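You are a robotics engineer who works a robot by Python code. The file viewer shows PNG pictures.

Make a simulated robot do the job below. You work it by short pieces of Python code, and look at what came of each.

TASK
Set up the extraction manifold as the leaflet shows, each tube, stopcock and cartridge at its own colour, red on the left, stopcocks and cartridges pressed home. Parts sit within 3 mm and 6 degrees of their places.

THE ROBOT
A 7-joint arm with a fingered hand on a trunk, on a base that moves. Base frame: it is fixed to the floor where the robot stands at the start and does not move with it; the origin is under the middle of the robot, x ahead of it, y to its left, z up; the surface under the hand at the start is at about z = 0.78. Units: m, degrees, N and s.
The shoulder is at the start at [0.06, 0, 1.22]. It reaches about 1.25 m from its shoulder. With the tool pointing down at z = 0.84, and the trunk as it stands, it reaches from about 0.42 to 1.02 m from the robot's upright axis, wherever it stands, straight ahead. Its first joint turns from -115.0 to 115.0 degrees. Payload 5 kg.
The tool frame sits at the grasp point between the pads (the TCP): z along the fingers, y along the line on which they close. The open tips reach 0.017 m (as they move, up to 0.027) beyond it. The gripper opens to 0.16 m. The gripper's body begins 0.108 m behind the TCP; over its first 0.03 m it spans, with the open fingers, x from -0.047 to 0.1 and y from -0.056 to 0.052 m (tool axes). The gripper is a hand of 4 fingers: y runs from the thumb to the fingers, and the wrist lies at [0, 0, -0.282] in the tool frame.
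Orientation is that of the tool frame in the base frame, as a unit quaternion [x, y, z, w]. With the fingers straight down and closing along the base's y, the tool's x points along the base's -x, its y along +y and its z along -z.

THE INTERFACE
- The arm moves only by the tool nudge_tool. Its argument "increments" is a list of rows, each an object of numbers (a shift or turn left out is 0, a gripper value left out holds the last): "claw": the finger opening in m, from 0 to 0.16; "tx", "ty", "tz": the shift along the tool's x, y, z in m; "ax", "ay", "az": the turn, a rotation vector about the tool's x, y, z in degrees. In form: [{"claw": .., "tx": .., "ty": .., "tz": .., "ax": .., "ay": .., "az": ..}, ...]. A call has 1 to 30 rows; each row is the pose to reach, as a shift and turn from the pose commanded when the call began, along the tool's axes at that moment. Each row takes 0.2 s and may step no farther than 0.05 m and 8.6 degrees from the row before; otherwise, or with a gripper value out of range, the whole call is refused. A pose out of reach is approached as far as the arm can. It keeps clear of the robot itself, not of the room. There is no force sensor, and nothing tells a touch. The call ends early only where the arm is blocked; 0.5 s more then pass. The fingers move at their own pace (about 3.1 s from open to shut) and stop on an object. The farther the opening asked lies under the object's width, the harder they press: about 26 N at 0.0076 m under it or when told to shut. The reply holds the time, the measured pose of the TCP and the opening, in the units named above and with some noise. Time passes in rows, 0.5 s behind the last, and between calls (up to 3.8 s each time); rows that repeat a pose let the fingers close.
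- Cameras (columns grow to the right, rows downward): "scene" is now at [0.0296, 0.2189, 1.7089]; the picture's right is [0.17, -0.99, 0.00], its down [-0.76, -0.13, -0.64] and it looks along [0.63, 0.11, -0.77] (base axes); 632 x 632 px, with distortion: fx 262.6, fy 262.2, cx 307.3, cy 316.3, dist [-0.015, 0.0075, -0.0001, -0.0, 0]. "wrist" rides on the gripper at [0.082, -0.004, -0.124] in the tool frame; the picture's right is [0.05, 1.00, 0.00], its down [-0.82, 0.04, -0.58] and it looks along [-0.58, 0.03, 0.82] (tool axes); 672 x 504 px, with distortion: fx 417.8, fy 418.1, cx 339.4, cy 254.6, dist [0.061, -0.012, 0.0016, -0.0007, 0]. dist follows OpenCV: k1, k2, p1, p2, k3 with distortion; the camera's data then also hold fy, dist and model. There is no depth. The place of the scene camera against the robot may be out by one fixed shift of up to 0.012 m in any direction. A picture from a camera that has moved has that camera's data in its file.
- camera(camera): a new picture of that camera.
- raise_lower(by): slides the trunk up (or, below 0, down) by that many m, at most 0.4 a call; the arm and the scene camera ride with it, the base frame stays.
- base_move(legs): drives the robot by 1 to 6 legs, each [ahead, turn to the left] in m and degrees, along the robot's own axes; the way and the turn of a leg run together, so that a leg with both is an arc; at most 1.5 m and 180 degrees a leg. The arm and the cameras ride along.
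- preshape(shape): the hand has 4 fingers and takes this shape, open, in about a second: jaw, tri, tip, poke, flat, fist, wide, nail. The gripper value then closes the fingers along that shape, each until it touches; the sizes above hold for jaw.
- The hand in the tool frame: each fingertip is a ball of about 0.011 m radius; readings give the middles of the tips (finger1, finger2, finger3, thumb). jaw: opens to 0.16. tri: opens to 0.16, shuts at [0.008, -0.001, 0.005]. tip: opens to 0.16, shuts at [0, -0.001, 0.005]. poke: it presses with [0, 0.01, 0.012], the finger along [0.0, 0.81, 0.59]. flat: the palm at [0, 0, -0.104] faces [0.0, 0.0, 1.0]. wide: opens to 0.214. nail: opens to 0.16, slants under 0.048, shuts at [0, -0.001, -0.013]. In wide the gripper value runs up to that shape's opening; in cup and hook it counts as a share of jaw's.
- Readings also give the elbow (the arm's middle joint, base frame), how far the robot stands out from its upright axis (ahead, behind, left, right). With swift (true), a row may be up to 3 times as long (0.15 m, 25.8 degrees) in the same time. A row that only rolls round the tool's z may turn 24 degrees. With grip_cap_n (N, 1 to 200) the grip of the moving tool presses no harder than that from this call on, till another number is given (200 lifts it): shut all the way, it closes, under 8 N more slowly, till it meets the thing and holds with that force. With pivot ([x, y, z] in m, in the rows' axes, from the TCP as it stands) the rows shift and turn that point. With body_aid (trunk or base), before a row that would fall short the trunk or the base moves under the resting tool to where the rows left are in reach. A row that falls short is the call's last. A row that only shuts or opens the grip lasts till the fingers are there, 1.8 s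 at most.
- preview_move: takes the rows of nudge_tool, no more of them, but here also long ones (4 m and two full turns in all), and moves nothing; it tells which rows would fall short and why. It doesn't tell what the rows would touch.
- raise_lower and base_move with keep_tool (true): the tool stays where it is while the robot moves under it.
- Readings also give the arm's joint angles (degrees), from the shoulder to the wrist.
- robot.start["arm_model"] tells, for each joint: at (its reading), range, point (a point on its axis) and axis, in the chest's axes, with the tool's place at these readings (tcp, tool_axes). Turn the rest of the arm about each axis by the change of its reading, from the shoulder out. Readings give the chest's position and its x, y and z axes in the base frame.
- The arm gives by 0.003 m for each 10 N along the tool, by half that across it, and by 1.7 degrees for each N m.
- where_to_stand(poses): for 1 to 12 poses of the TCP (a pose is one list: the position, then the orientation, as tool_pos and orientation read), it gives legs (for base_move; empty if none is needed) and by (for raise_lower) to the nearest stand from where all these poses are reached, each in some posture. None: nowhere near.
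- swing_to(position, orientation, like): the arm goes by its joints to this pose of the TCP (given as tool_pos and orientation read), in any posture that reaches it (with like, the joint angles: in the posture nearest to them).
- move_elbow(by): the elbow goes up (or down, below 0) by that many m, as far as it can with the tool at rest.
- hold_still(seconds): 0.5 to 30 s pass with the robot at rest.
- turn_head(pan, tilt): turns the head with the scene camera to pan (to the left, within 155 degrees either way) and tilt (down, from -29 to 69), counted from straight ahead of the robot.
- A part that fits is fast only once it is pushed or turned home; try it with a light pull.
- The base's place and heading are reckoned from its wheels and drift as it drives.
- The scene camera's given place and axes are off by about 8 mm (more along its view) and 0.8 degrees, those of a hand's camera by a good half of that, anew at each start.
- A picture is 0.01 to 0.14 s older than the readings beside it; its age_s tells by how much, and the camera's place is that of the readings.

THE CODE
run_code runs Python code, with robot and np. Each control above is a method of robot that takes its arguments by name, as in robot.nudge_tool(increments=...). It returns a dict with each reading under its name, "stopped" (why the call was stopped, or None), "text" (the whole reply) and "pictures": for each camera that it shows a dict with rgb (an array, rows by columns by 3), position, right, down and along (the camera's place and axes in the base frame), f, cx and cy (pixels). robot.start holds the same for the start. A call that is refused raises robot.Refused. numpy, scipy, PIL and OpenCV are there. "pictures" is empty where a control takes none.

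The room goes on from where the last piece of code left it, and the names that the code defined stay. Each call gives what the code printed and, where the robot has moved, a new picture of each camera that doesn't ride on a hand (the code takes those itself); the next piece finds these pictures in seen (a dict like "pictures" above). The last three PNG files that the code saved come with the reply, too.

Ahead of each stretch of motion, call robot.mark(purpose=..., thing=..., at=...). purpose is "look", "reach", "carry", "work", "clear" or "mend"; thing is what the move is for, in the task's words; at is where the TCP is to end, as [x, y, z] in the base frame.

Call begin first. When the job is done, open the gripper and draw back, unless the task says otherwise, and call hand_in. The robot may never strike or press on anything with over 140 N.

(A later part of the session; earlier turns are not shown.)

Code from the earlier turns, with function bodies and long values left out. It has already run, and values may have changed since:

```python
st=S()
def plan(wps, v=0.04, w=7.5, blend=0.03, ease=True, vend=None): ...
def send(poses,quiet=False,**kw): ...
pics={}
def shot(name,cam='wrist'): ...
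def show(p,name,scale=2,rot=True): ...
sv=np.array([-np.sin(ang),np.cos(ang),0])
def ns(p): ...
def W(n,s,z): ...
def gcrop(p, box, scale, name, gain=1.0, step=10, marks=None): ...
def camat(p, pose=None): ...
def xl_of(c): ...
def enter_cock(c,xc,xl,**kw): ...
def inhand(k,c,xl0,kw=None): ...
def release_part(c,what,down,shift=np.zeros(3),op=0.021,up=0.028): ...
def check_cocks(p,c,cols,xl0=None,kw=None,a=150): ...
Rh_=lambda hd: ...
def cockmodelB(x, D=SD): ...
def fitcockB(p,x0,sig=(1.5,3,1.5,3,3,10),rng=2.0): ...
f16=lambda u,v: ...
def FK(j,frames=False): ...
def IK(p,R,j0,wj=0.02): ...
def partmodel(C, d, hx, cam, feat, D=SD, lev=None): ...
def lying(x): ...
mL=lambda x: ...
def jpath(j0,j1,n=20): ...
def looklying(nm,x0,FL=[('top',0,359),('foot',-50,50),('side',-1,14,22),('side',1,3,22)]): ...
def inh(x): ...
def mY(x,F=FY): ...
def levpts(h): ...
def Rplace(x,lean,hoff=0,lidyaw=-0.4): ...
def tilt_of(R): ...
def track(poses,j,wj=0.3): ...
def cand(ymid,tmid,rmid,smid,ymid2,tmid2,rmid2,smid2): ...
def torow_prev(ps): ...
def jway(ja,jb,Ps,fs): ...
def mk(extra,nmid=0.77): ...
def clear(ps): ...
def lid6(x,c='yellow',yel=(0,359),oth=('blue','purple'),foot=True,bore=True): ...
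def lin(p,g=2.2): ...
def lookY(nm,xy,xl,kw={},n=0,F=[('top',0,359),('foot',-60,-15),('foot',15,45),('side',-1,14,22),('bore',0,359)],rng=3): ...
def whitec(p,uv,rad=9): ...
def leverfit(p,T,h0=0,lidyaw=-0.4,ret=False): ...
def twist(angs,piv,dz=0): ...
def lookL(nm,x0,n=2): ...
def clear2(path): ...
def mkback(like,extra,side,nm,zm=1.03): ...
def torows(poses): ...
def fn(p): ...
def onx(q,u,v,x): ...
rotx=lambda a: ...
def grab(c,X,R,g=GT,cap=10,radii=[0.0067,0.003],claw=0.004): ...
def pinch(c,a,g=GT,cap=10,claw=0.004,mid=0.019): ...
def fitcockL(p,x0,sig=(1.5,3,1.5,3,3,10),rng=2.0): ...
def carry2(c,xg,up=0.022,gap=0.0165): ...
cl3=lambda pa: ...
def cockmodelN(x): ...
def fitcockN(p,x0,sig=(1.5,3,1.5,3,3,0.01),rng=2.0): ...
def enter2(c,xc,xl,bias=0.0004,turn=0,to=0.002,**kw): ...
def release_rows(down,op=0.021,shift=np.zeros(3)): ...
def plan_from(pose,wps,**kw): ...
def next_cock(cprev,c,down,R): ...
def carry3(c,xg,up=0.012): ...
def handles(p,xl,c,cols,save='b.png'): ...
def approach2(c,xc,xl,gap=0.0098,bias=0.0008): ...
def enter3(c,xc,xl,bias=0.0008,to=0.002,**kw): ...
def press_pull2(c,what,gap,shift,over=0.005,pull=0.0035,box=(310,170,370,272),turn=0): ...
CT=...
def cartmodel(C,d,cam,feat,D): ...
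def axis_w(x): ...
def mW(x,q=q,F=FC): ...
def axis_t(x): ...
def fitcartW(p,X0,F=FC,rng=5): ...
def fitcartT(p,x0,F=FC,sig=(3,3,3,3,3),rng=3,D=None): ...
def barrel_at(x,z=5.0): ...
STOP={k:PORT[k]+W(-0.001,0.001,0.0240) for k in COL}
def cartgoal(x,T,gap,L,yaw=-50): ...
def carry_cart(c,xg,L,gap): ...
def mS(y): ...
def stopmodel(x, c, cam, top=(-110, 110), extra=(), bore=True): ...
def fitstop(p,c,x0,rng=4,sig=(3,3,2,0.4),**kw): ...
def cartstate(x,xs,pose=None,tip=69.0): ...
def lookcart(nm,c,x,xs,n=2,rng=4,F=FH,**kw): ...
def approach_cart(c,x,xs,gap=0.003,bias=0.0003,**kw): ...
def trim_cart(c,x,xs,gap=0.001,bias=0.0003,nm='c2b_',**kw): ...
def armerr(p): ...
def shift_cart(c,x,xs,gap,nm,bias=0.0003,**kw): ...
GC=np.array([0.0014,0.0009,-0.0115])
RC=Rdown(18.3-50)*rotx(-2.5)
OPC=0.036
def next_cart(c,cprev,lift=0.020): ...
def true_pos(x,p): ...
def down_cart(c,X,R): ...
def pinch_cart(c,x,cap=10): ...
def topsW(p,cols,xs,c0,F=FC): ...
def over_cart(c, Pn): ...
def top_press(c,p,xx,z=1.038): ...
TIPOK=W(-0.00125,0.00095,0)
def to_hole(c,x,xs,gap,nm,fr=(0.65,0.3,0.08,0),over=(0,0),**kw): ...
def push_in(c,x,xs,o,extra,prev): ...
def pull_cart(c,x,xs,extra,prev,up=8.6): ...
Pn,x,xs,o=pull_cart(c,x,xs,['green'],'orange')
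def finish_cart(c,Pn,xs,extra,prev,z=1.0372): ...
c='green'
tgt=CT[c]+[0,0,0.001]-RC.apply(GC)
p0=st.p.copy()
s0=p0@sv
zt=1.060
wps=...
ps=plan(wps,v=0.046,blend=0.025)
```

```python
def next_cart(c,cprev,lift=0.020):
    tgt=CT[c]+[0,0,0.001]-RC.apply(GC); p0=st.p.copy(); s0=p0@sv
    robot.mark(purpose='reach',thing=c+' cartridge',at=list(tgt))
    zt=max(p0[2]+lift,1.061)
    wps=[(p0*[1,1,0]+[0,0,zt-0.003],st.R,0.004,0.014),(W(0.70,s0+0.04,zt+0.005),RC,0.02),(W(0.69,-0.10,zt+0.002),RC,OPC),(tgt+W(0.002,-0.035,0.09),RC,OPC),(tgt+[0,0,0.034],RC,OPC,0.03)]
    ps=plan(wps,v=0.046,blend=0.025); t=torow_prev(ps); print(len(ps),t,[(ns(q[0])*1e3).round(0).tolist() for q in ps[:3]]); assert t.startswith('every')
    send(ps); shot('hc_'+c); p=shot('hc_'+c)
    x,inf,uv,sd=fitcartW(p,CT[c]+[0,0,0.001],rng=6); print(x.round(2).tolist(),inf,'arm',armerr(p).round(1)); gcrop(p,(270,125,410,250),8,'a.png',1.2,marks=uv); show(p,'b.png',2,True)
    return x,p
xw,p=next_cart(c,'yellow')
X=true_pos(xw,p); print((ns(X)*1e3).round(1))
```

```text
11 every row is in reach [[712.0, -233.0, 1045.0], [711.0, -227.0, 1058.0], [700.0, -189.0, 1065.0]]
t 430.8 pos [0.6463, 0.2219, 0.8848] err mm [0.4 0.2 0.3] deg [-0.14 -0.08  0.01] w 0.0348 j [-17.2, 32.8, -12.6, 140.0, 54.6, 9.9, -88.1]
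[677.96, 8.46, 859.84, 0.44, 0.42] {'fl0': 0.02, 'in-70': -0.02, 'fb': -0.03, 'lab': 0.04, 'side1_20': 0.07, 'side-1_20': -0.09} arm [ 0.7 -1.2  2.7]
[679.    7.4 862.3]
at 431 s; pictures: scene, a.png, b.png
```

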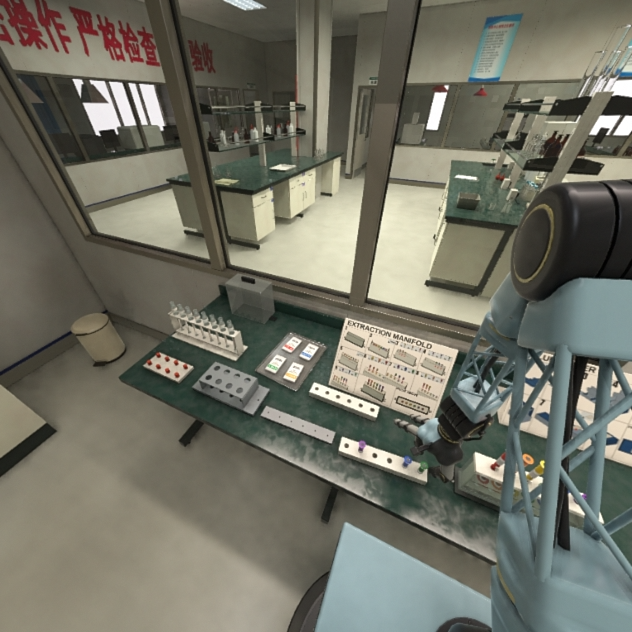

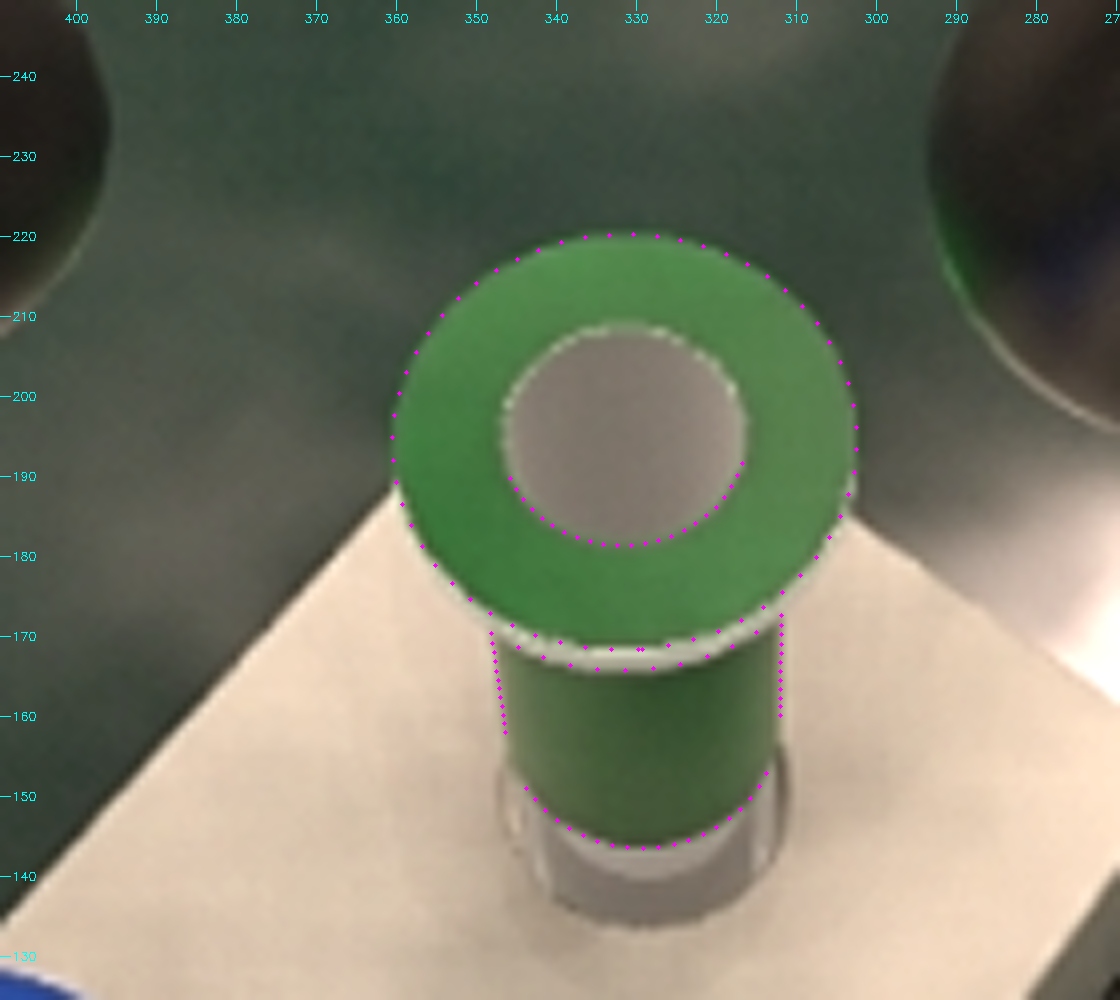

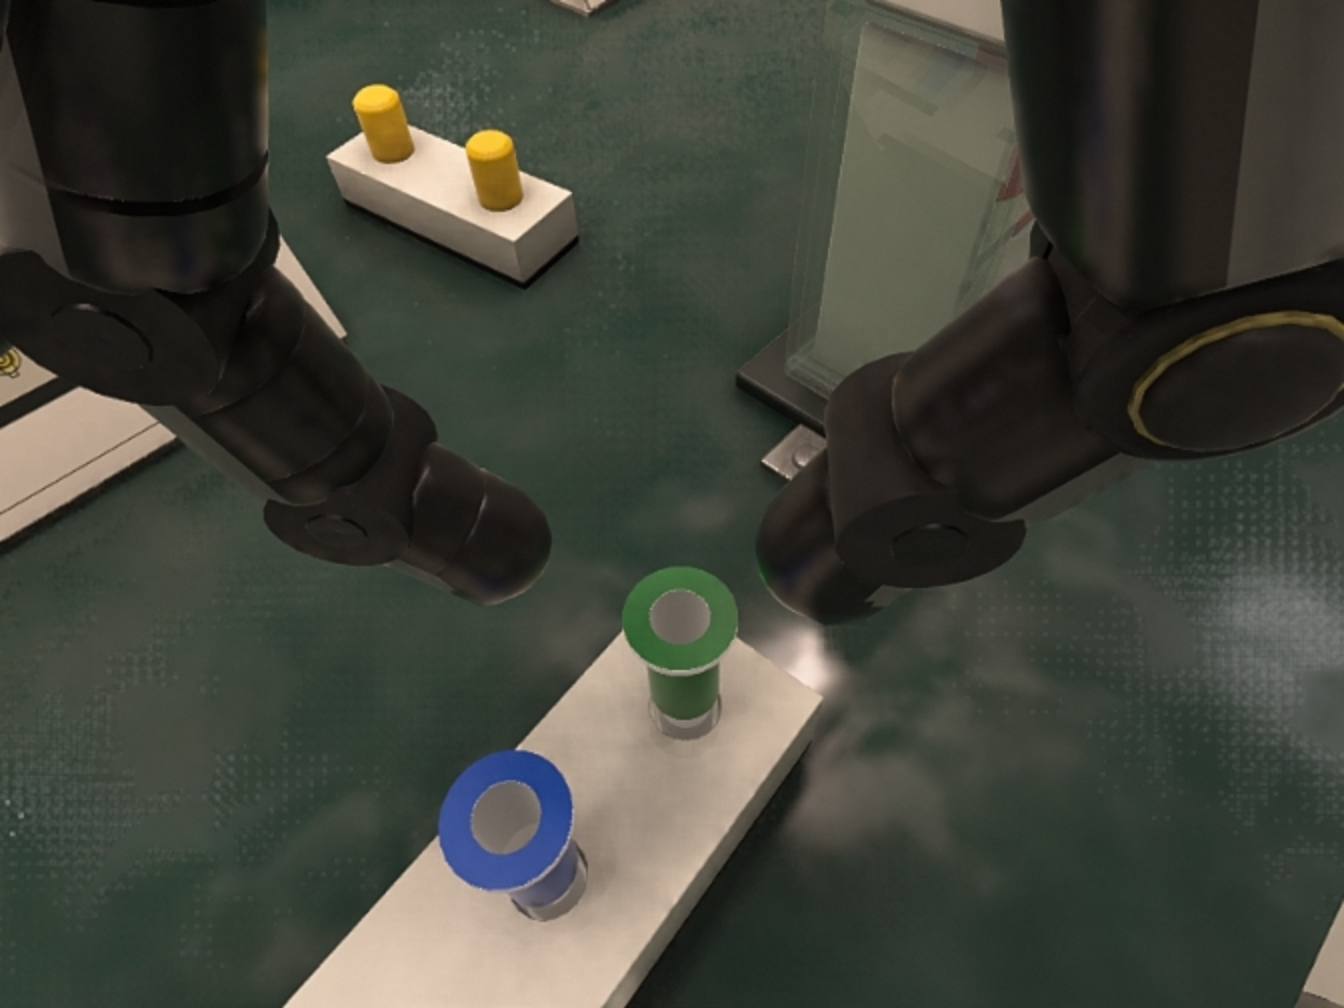

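```python
xa=down_cart(c,X,RC)
xg=pinch_cart(c,xa)
```

```text
t 432.2 pos [0.6432, 0.2192, 0.8513] err mm [-0.1  0.1  0.5] deg [-0.   -0.01  0.01] w 0.0348 j [-5.5, 37.2, 0.0, 139.8, 57.7, 1.7, -92.9]
[  1.23   1.48 -10.51   2.65   0.63] [1.4  0.76 5.  ] {'fl0': 0.01, 'in-70': 0.01, 'fb': -0.08, 'lab': -0.02, 'side1_22': -0.03, 'side-1_22': 0.07}
t 433.8 pos [0.6412, 0.2196, 0.8485] err mm [-2.4  0.1 -1.3] deg [-0.   -0.01  0.01] w 0.0137 j [-5.1, 37.4, 0.6, 139.8, 57.7, 1.3, -92.9]
[[0.0297, 0.1127, -0.0055], [-0.0002, 0.0152, 0.0054], [-0.0305, 0.1104, -0.003], [0.0001, -0.0173, 0.0034]]
[  0.97   1.42 -13.22   3.69   0.43] [1.1  0.25 5.  ] {'fl-50': -0.02, 'fl120': -0.02, 'in-70': 0.02, 'fb': -0.02, 'lab': -0.01} [0.08 0.02 0.12 0.08 0.06]
at 434 s; pictures: scene, a.png
```

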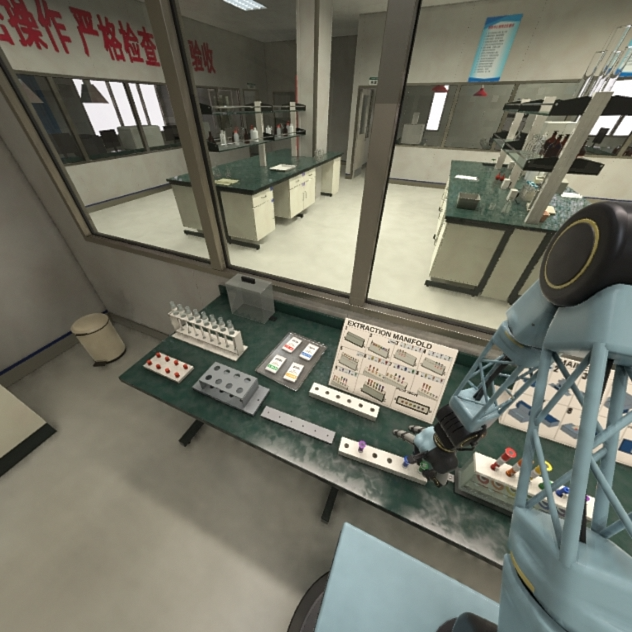

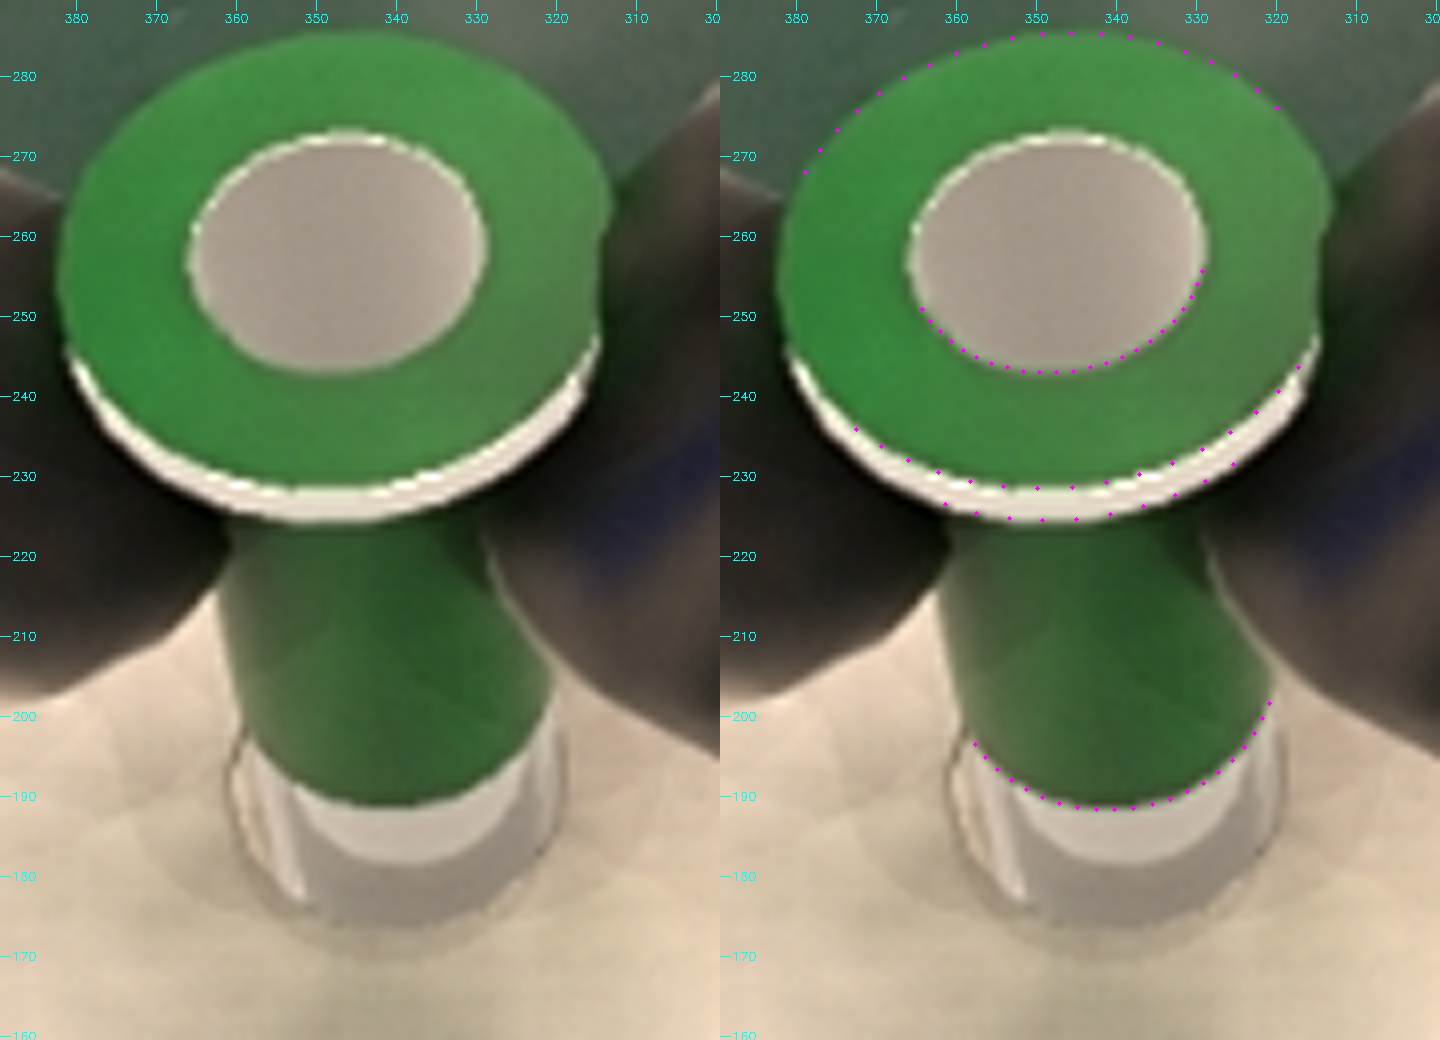

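```python
STOP['green']=W(0.7109,-0.2697,0.963)
xe,p=carry_cart(c,xg,0.075,0.010)
xs=np.r_[712,-270.6,963,-0.65]
x,xs,o=lookcart('c1_'+c,c,xe,xs,n=1,rng=6,extra=['blue'])
print('arm',armerr(pics['c1_'+c]).round(1))
```

```text
15 every row is in reach
t 437.3 pos [0.7593, -0.033, 1.0331] err mm [-0.9  0.9 -1.6] deg [-0.24 -0.02  0.23] w 0.0131 j [-5.9, 24.1, -40.4, 127.7, 32.4, 36.4, -99.6]
[[0.0305, 0.0945, 0.0043], [-0.0002, 0.0152, 0.0054], [-0.0303, 0.0938, 0.0055], [0.0001, -0.0173, 0.0034]]
stop [711.78, -271.02, 964.22, -0.82] {'top': 0.23, 'csk': -0.38, 'pfoot': 0.03, 'lnear': -0.01, 'blue': -0.05}
part [0.96, 1.62, -13.37, 3.77, 0.47] {'fl-50': 0.03, 'fl120': 0.04, 'in-70': 0.06, 'fb': -0.07, 'lab': -0.06, 'sh': 0.03, 'side1_40': 0.09, 'side-1_40': -0.09}
top [-0.7  1.4 83.9] shoulder [-0.8  1.4 21.9] tip [-0.8  1.4  8.9]
arm [-1.5 -0.8 -2.1]
at 437 s; pictures: scene, a.png, b.png
```

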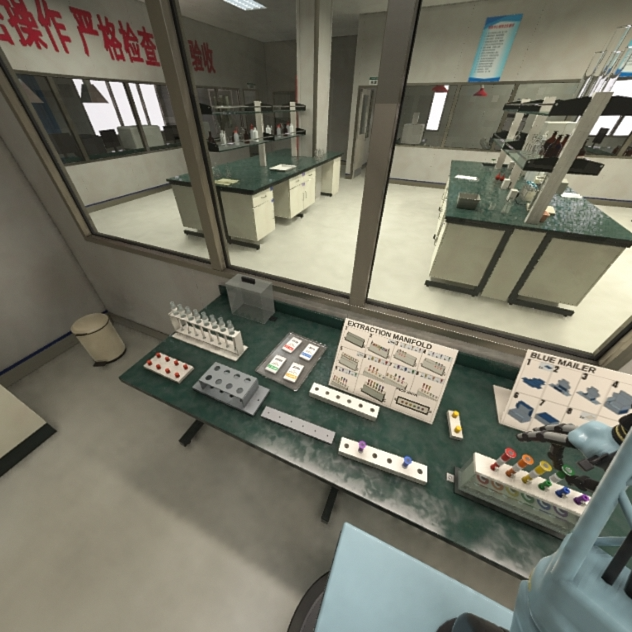

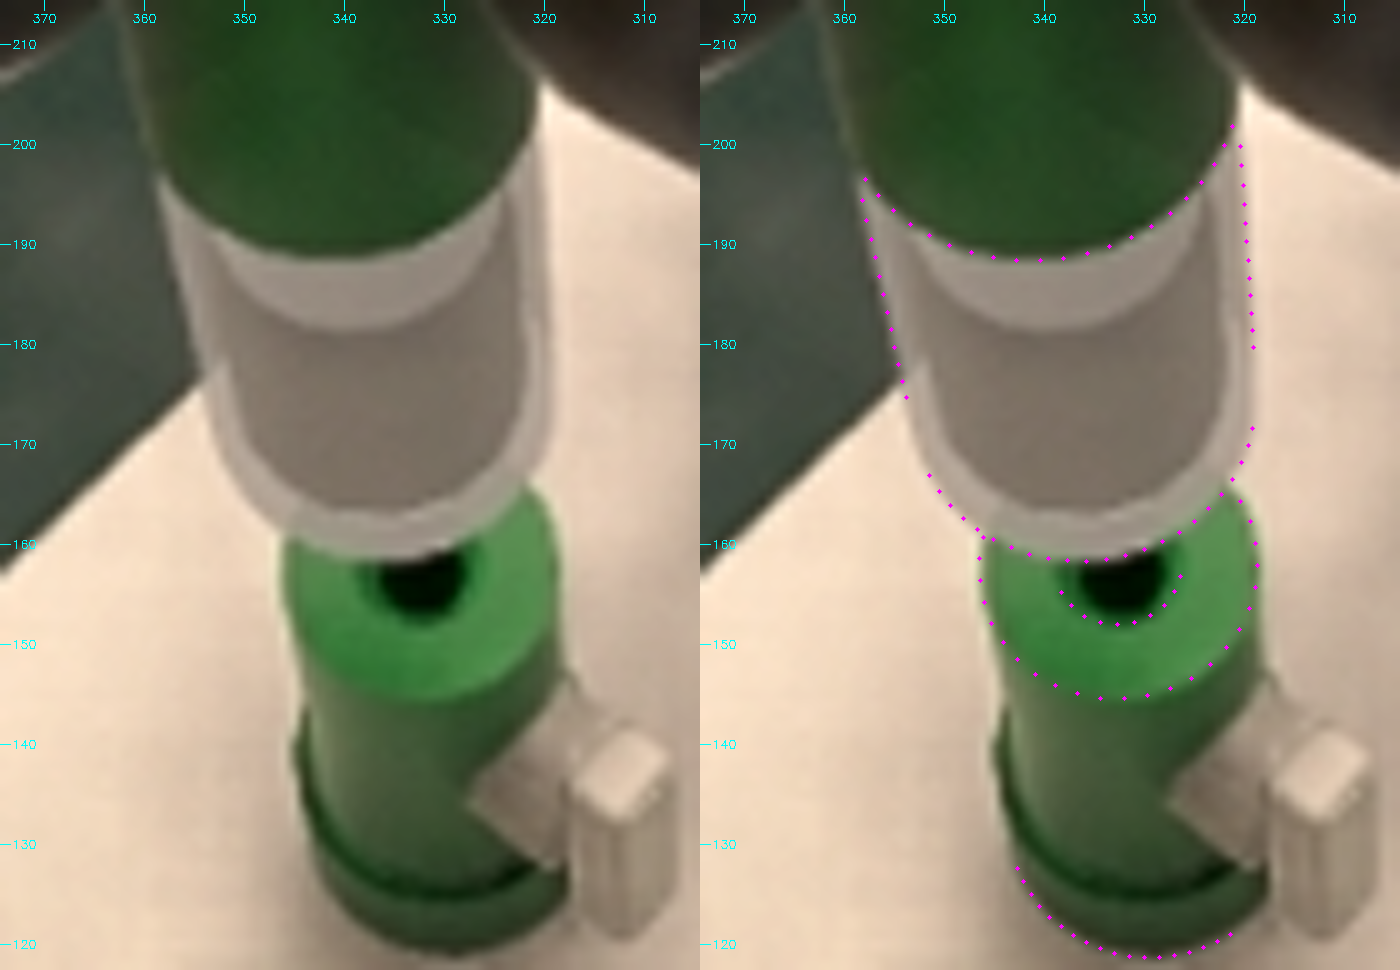

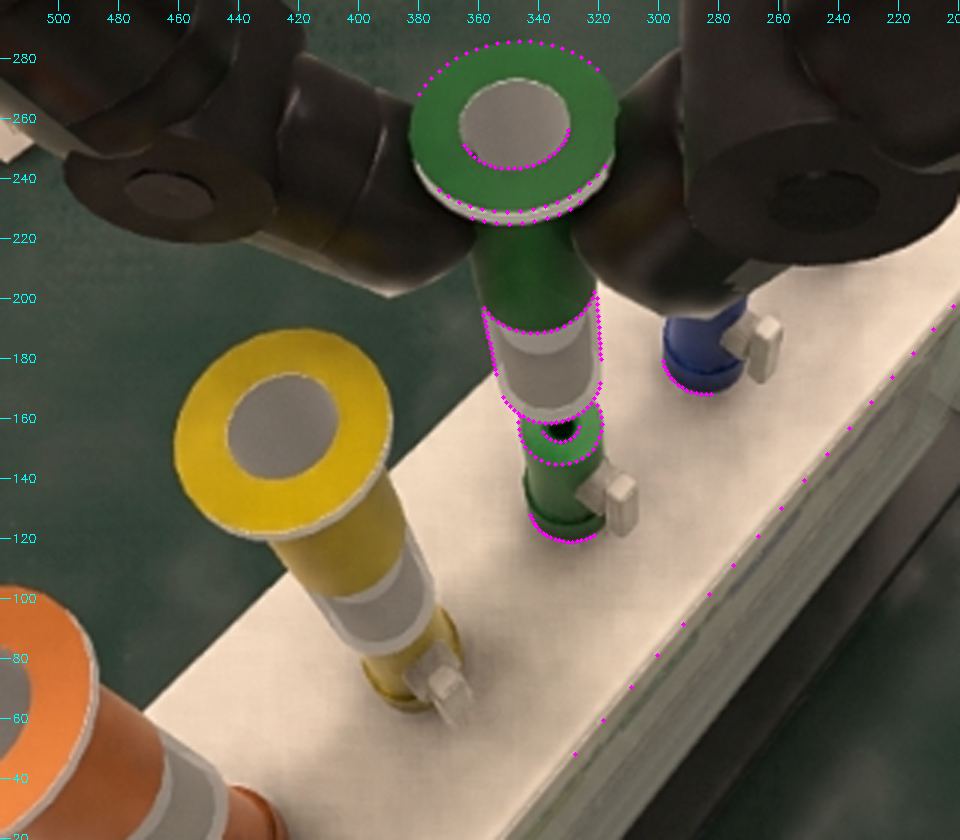

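```python
KW=dict(extra=['blue'],top=(-55,55),bore=False)
x,xs,o=to_hole(c,x,xs,0.0016,'c2_',**KW)
```

```text
top [-0.7  1.4 83.9] shoulder [-0.8  1.4 21.9] tip [-0.8  1.4  8.9]
t 438.2 pos [0.7593, -0.0358, 1.0269] err mm [-0.7 -1.3 -0.5] deg [-0.31  0.13  0.12] w 0.0131 j [-4.9, 24.7, -39.5, 127.9, 33.3, 35.6, -100.5]
stop [711.78, -269.38, 963.77, -0.74] {'top': 0.13, 'pfoot': -0.02, 'lnear': -0.04, 'blue': -0.14}
part [0.94, 1.63, -13.33, 3.77, 0.47] {'fl-50': 0.03, 'fl120': 0.02, 'in-70': 0.05, 'fb': -0.06, 'lab': -0.06, 'sh': 0.05, 'side1_40': 0.08, 'side-1_40': -0.11}
top [-1.1 -0.7 77. ] shoulder [-1.2 -0.7 15. ] tip [-1.2 -0.7  2. ]
arm [-0.9 -2.6 -1.6] miss [ 0.  -1.7  2. ]
at 438 s; pictures: scene, a.png, b.png
```

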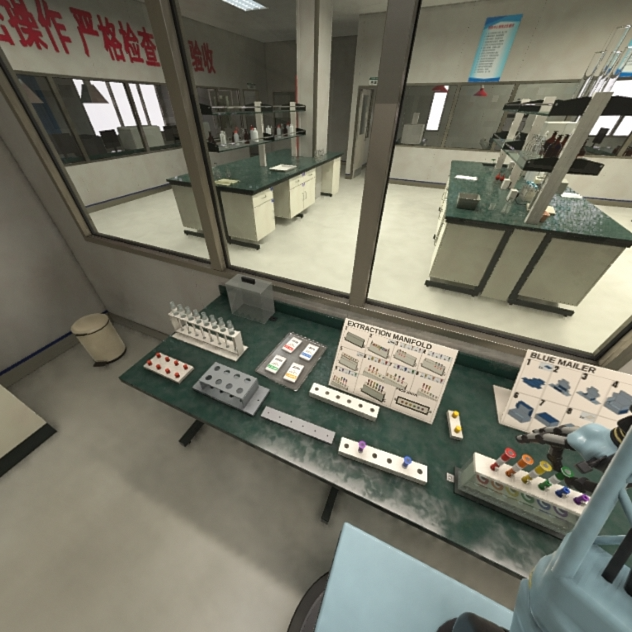

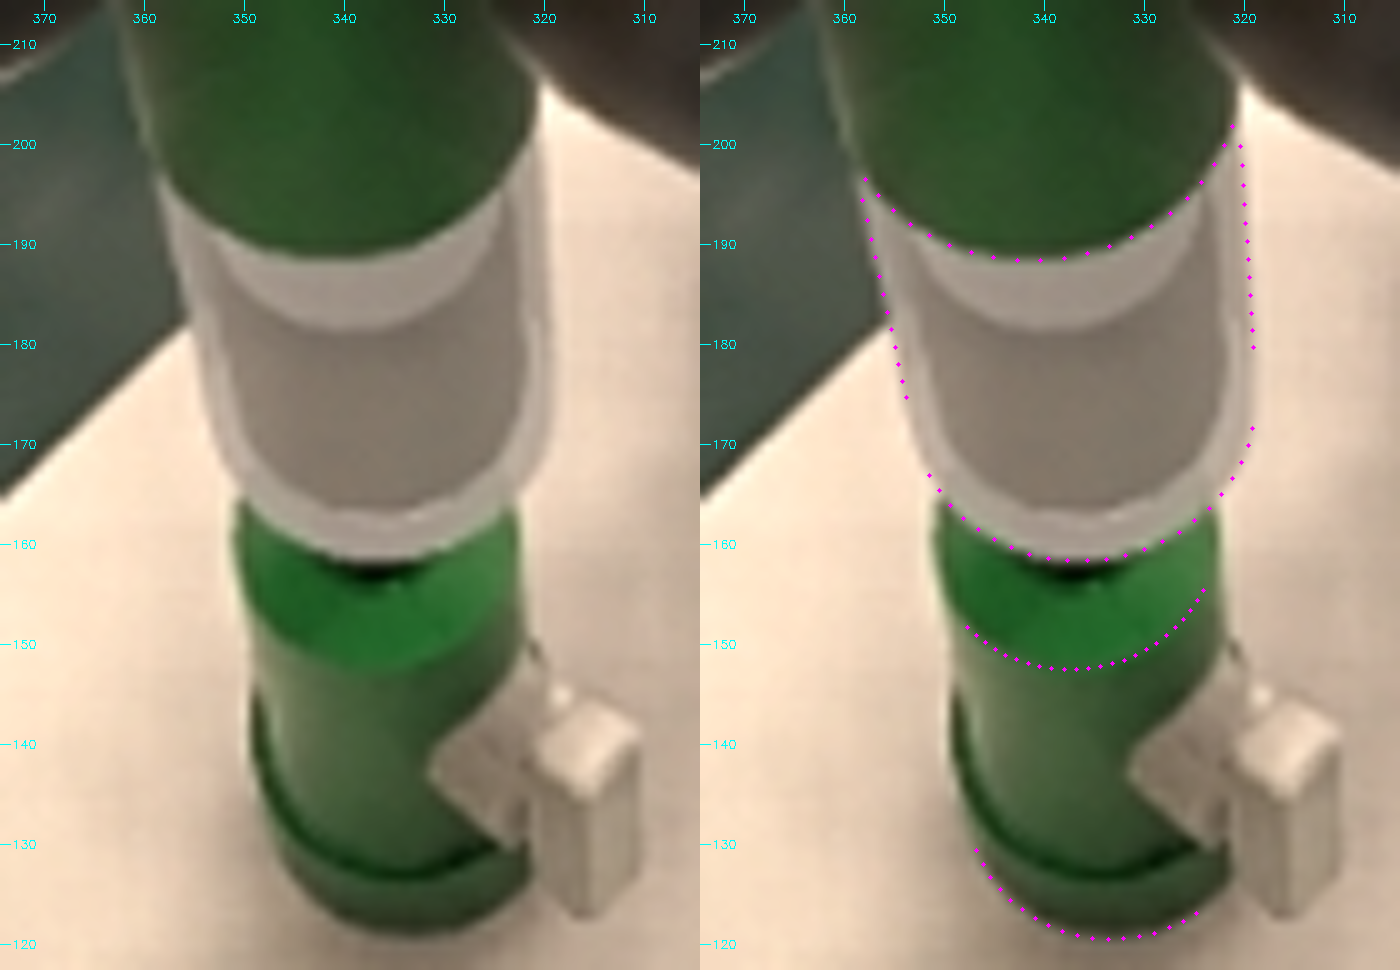

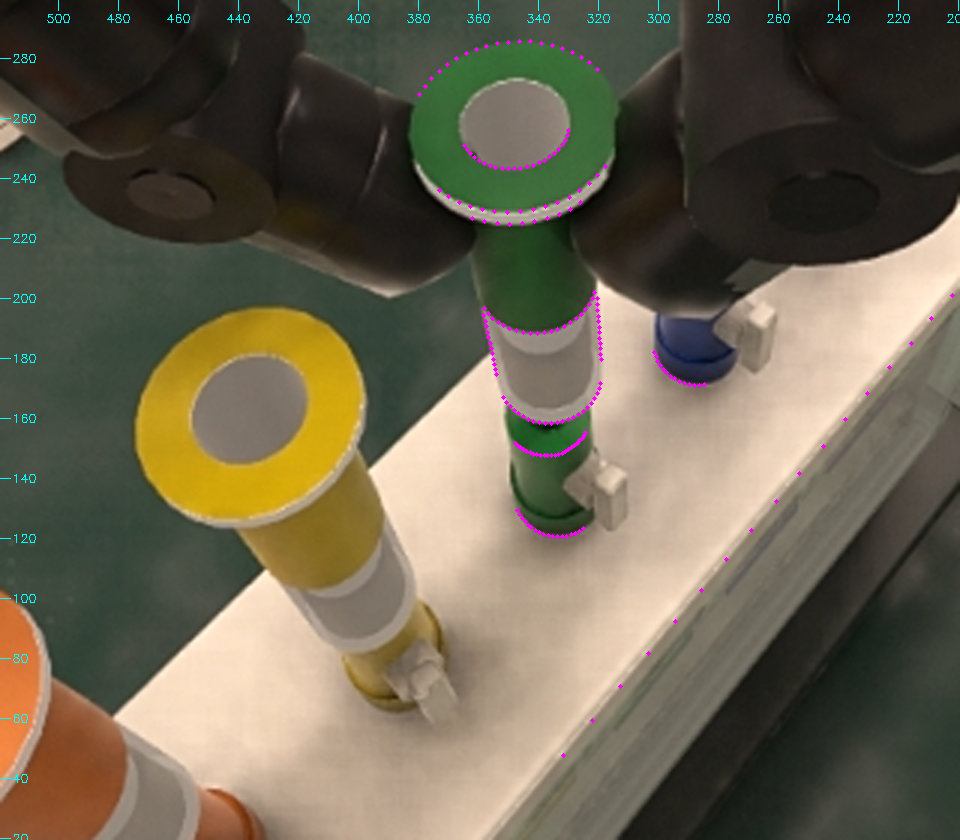

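```python
x,xs,o=to_hole(c,x,xs,0.0011,'c3_',fr=(0,),**KW)
```

```text
top [-1.1 -0.7 77. ] shoulder [-1.2 -0.7 15. ] tip [-1.2 -0.7  2. ]
t 438.6 pos [0.7578, -0.0339, 1.0257] err mm [-1.7 -1.  -0.8] deg [-0.09  0.06  0.12] w 0.0131 j [-4.8, 24.8, -39.4, 128.0, 33.5, 35.4, -100.6]
stop [712.04, -268.34, 963.53, -0.79] {'top': 0.1, 'pfoot': -0.04, 'lnear': -0.03, 'blue': -0.08}
part [0.94, 1.63, -13.34, 3.76, 0.47] {'fl-50': 0.02, 'fl120': 0.04, 'in-70': 0.05, 'fb': -0.06, 'lab': -0.05, 'sh': 0.06, 'side1_40': 0.11, 'side-1_40': -0.1}
top [-1.4 -0.  76.3] shoulder [-1.5 -0.1 14.3] tip [-1.5 -0.1  1.3]
arm [-2.  -1.5 -0.6] miss [-0.3 -1.   1.3]
at 439 s; pictures: scene, a.png, b.png
```

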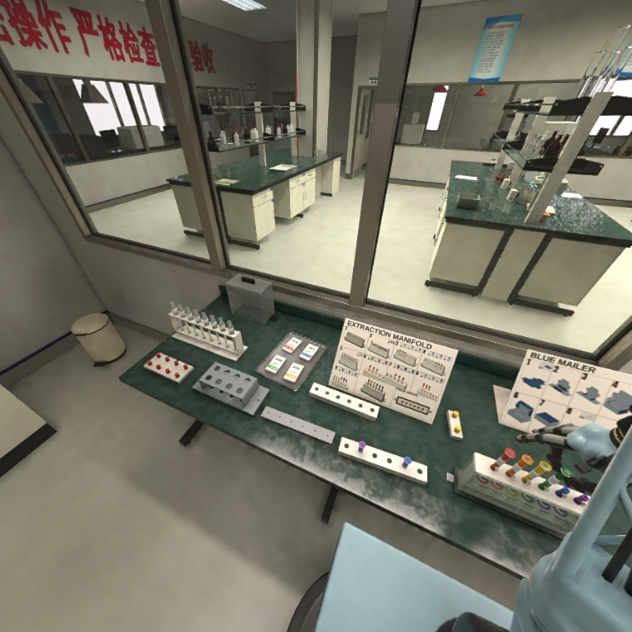

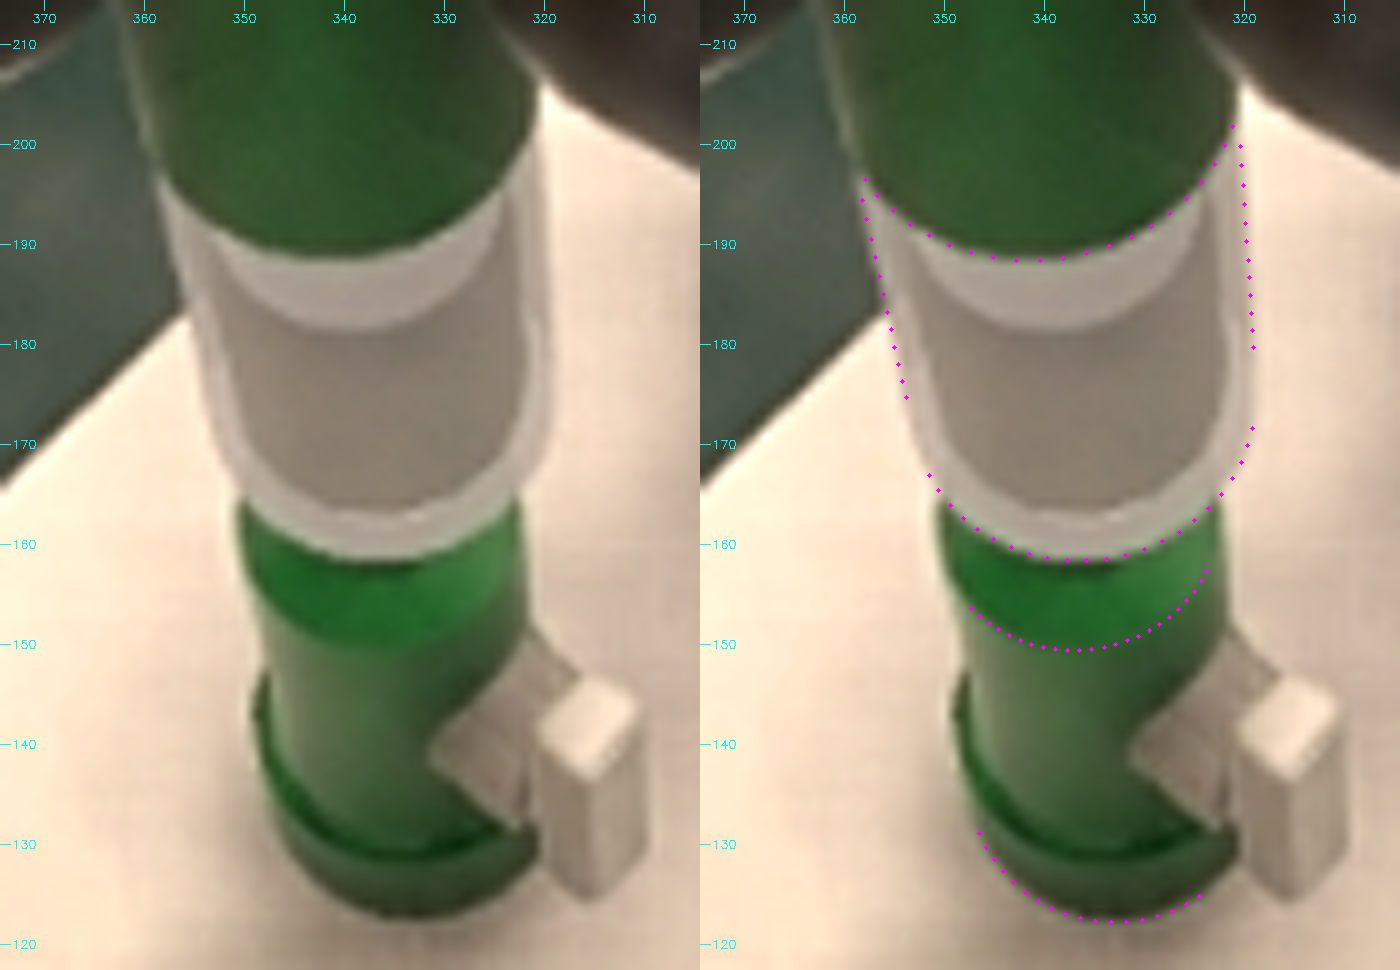

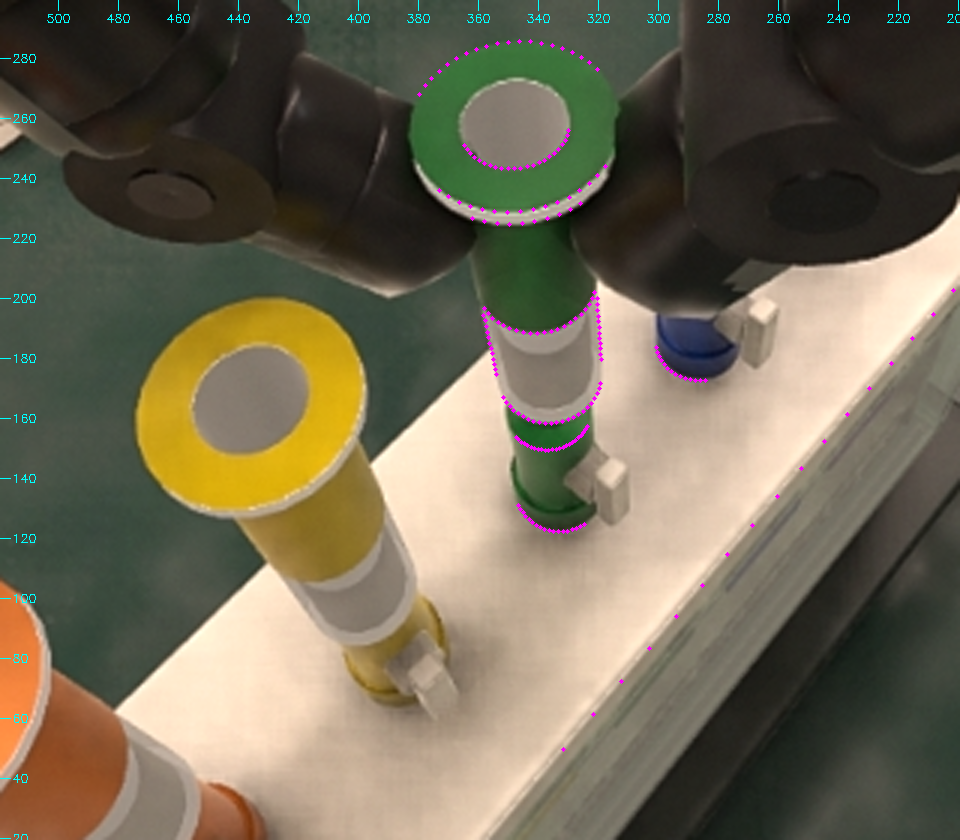

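```python
def push_in(c,x,xs,o,extra,prev):
    P0=st.p.copy()-(o[2]-TIPOK)*[1,1,0]; D=(o[0][2]*1e3-67.6)+5.2
    robot.mark(purpose='work',thing=c+' cartridge',at=list(P0-[0,0,D*1e-3]))
    send([(P0-[0,0,D*f*1e-3],st.R,None) for f in (0.05,0.2,0.42,0.64,0.85,1)])
    x,xs,o=lookcart('c5_'+c,c,x+np.r_[0,0,-1.5,0,0],xs+np.r_[0,0,-2.5,0],extra=extra,top=None,bore=False)
    print('arm',armerr(pics['c5_'+c]).round(1)); topsW(pics['c5_'+c],[prev,c],xs,c)
    return P0,D,x,xs,o
P0,D,x,xs,o=push_in(c,x,xs,o,['blue'],'yellow')
```

```text
t 440.0 pos [0.7587, -0.0316, 1.0162] err mm [-0.7  0.2  3.7] deg [-0.13 -0.05  0.34] w 0.0139 j [-4.1, 25.6, -38.1, 128.3, 34.6, 34.3, -101.4]
stop [710.89, -270.23, 960.3, -0.94] {'pfoot': -0.01, 'lnear': 0.02, 'blue': 0.01}
part [1.04, 2.62, -15.01, 6.22, -0.32] {'fl-50': 0.01, 'fl120': 0.06, 'in-70': 0.02, 'fb': 0.0, 'lab': -0.06, 'sh': 0.07, 'side1_40': 0.12, 'side-1_40': -0.24}
top [ 0.6  3.5 67.4] shoulder [-1.   1.1  5.4] tip [-1.3  0.6 -7.6]
arm [0.6 0.4 2.4]
yellow [-0.19 -0.25 67.83  0.43  0.45] {'fl0': 0.0, 'in-70': 0.24, 'fb': 0.17, 'lab': 0.07, 'side1_20': 0.28, 'side-1_20': -0.29} [0.06 0.02 0.1  0.06 0.06]
green [ 0.58  3.54 67.42 -2.02  1.42] {'fl0': 0.0, 'in-70': 0.02, 'fb': -0.0, 'lab': 0.05, 'side1_20': 0.28, 'side-1_20': None} [0.06 0.05 0.11 0.07 0.07]
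at 440 s; pictures: scene, a.png, b.png
```

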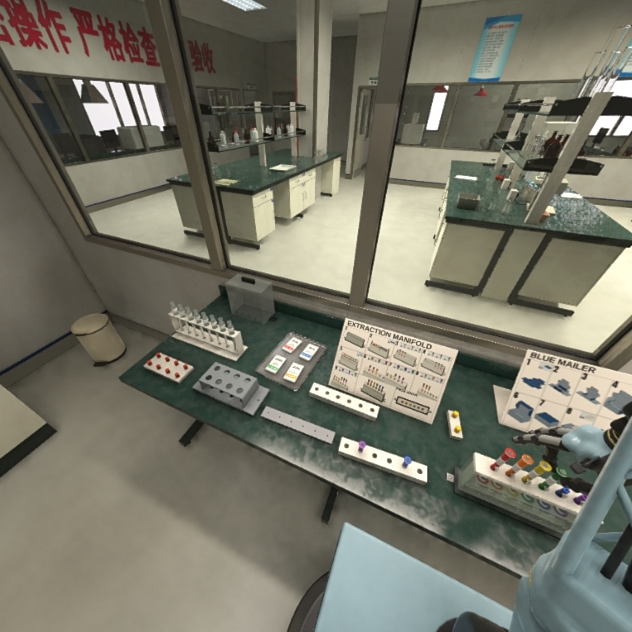

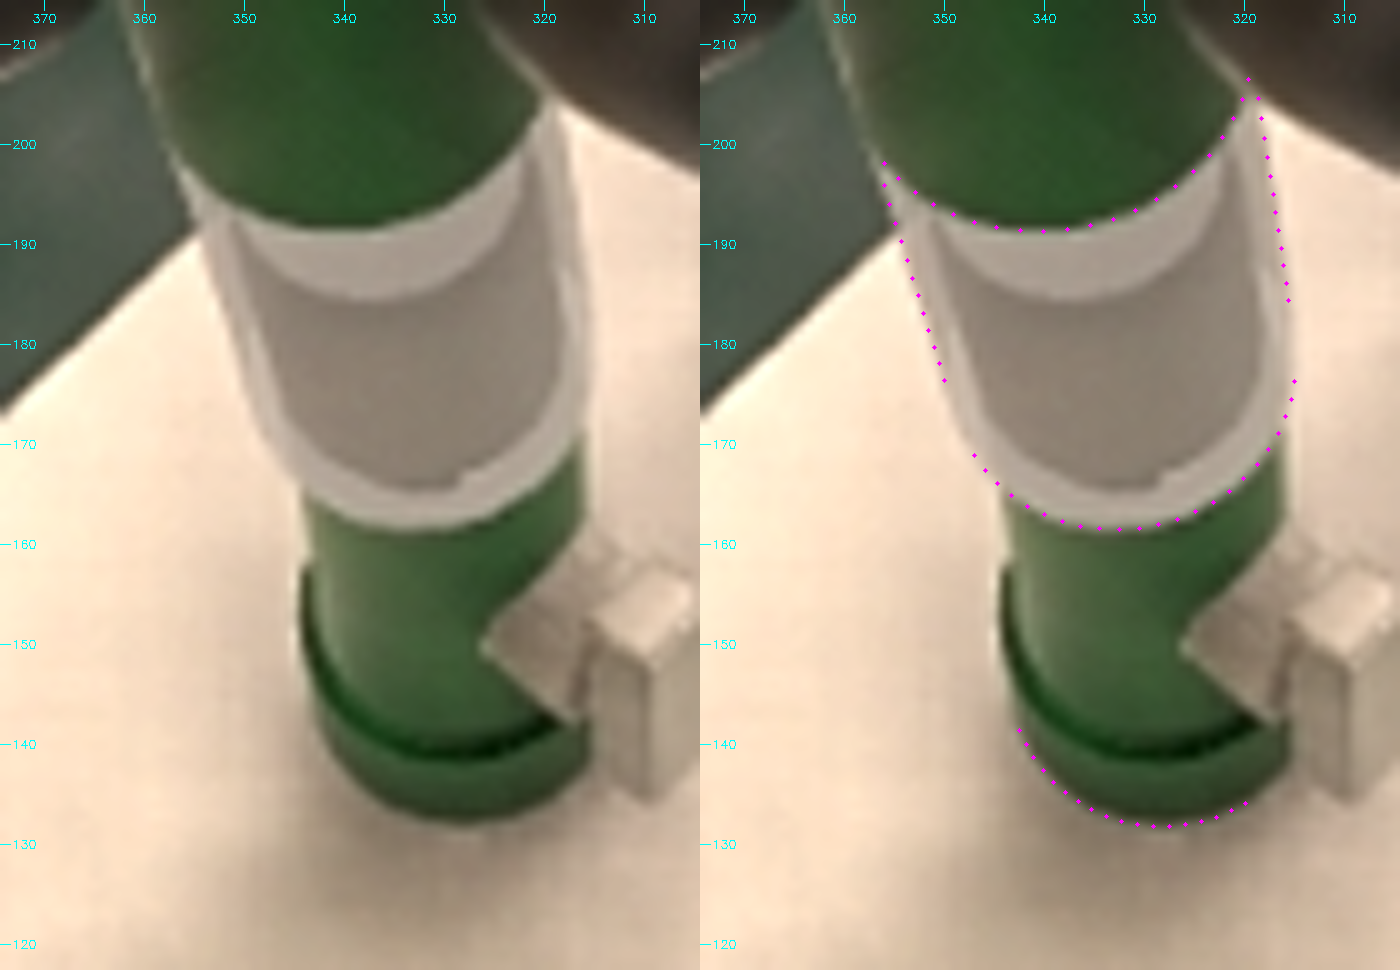

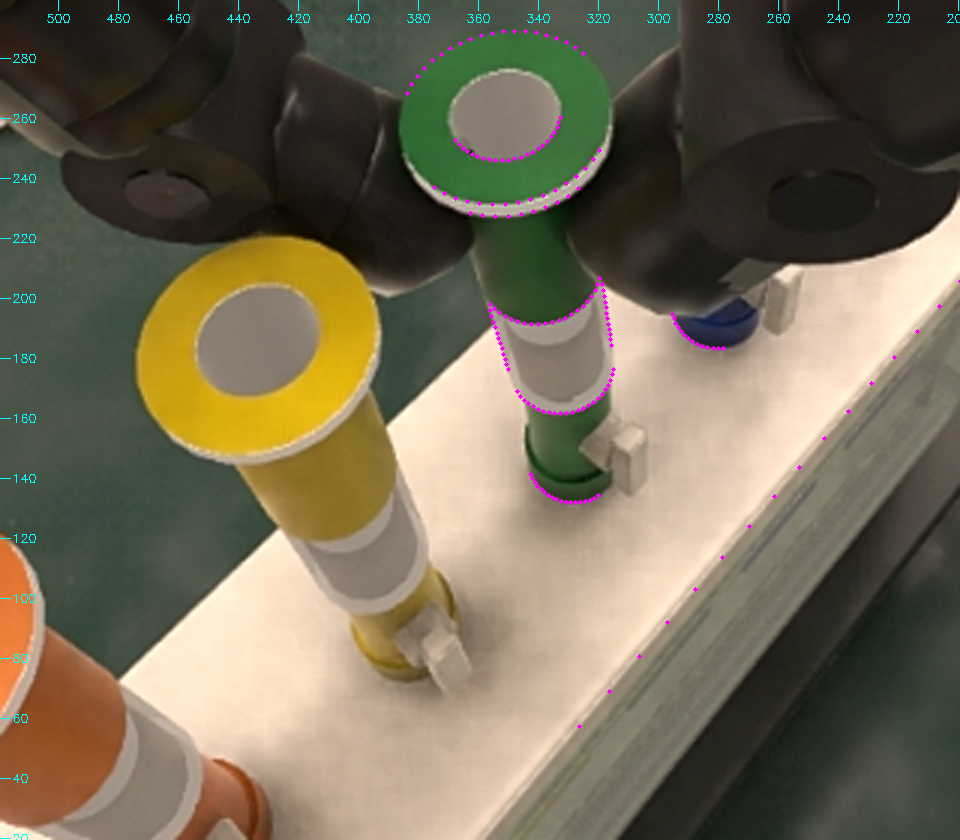

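```python
TOPOK=W(-0.0005,0.0007,0)
def pull_cart(c,x,xs,o,extra,prev,up=8.6):
    d=-(o[0]-TOPOK)*[1,1,0]
    if np.linalg.norm(d)<0.0008: d=d*0
    Pd=st.p.copy()+d; print('lean fix',(ns(d)*1e3).round(1))
    send([(Pd-d*f+[0,0,h*1e-3],st.R,None) for h,f in ((2.2,0.4),(5.6,0),(up,0))])
    x0=x+np.r_[0,0,1.8,0,0]; dt=st.R.inv().apply(d)*1e3; x0[3]+=np.degrees(dt[1]/70)*0.7; x0[4]-=np.degrees(dt[0]/70)*0.7
    x,xs,o=lookcart('c6_'+c,c,x0,xs+np.r_[0,0,5.5,0],extra=extra,top=None,bore=False)
    print('arm',armerr(pics['c6_'+c]).round(1)); topsW(pics['c6_'+c],[prev,c],xs,c)
    return Pd+[0,0,0.005],x,xs,o
Pn,x,xs,o=pull_cart(c,x,xs,o,['blue'],'yellow')
```

```text
lean fix [-1.1 -2.8 -0. ]
t 440.9 pos [0.758, -0.0342, 1.019] err mm [-1.2  0.7 -2.1] deg [-0.16 -0.16  0.12] w 0.013 j [-3.9, 25.2, -38.4, 128.2, 34.0, 34.7, -101.3]
stop [711.16, -270.88, 966.66, -0.84] {'pfoot': 0.03, 'lnear': -0.0, 'blue': -0.02}
part [0.9, 1.38, -12.9, 3.31, 0.49] {'fl-50': 0.0, 'fl120': 0.05, 'in-70': 0.1, 'fb': -0.05, 'lab': -0.08, 'sh': 0.08, 'side1_40': 0.17, 'side-1_40': -0.16}
top [-1.5  0.5 67.4] shoulder [-1.2  0.8  5.4] tip [-1.2  0.9 -7.6]
arm [-1.3 -0.9 -1.5]
yellow [-1.400e-01 -6.000e-02  6.736e+01  2.700e-01  5.100e-01] {'fl0': 0.04, 'in-70': 0.1, 'fb': 0.04, 'lab': 0.03, 'side1_20': 0.26, 'side-1_20': -0.36} [0.06 0.02 0.1  0.06 0.06]
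green [-1.44  0.46 67.29  0.56 -0.33] {'fl0': 0.0, 'in-70': 0.08, 'fb': -0.11, 'lab': 0.03, 'side1_20': 0.19, 'side-1_20': 0.7} [0.06 0.05 0.11 0.07 0.07]
at 441 s; pictures: scene, a.png, b.png
```

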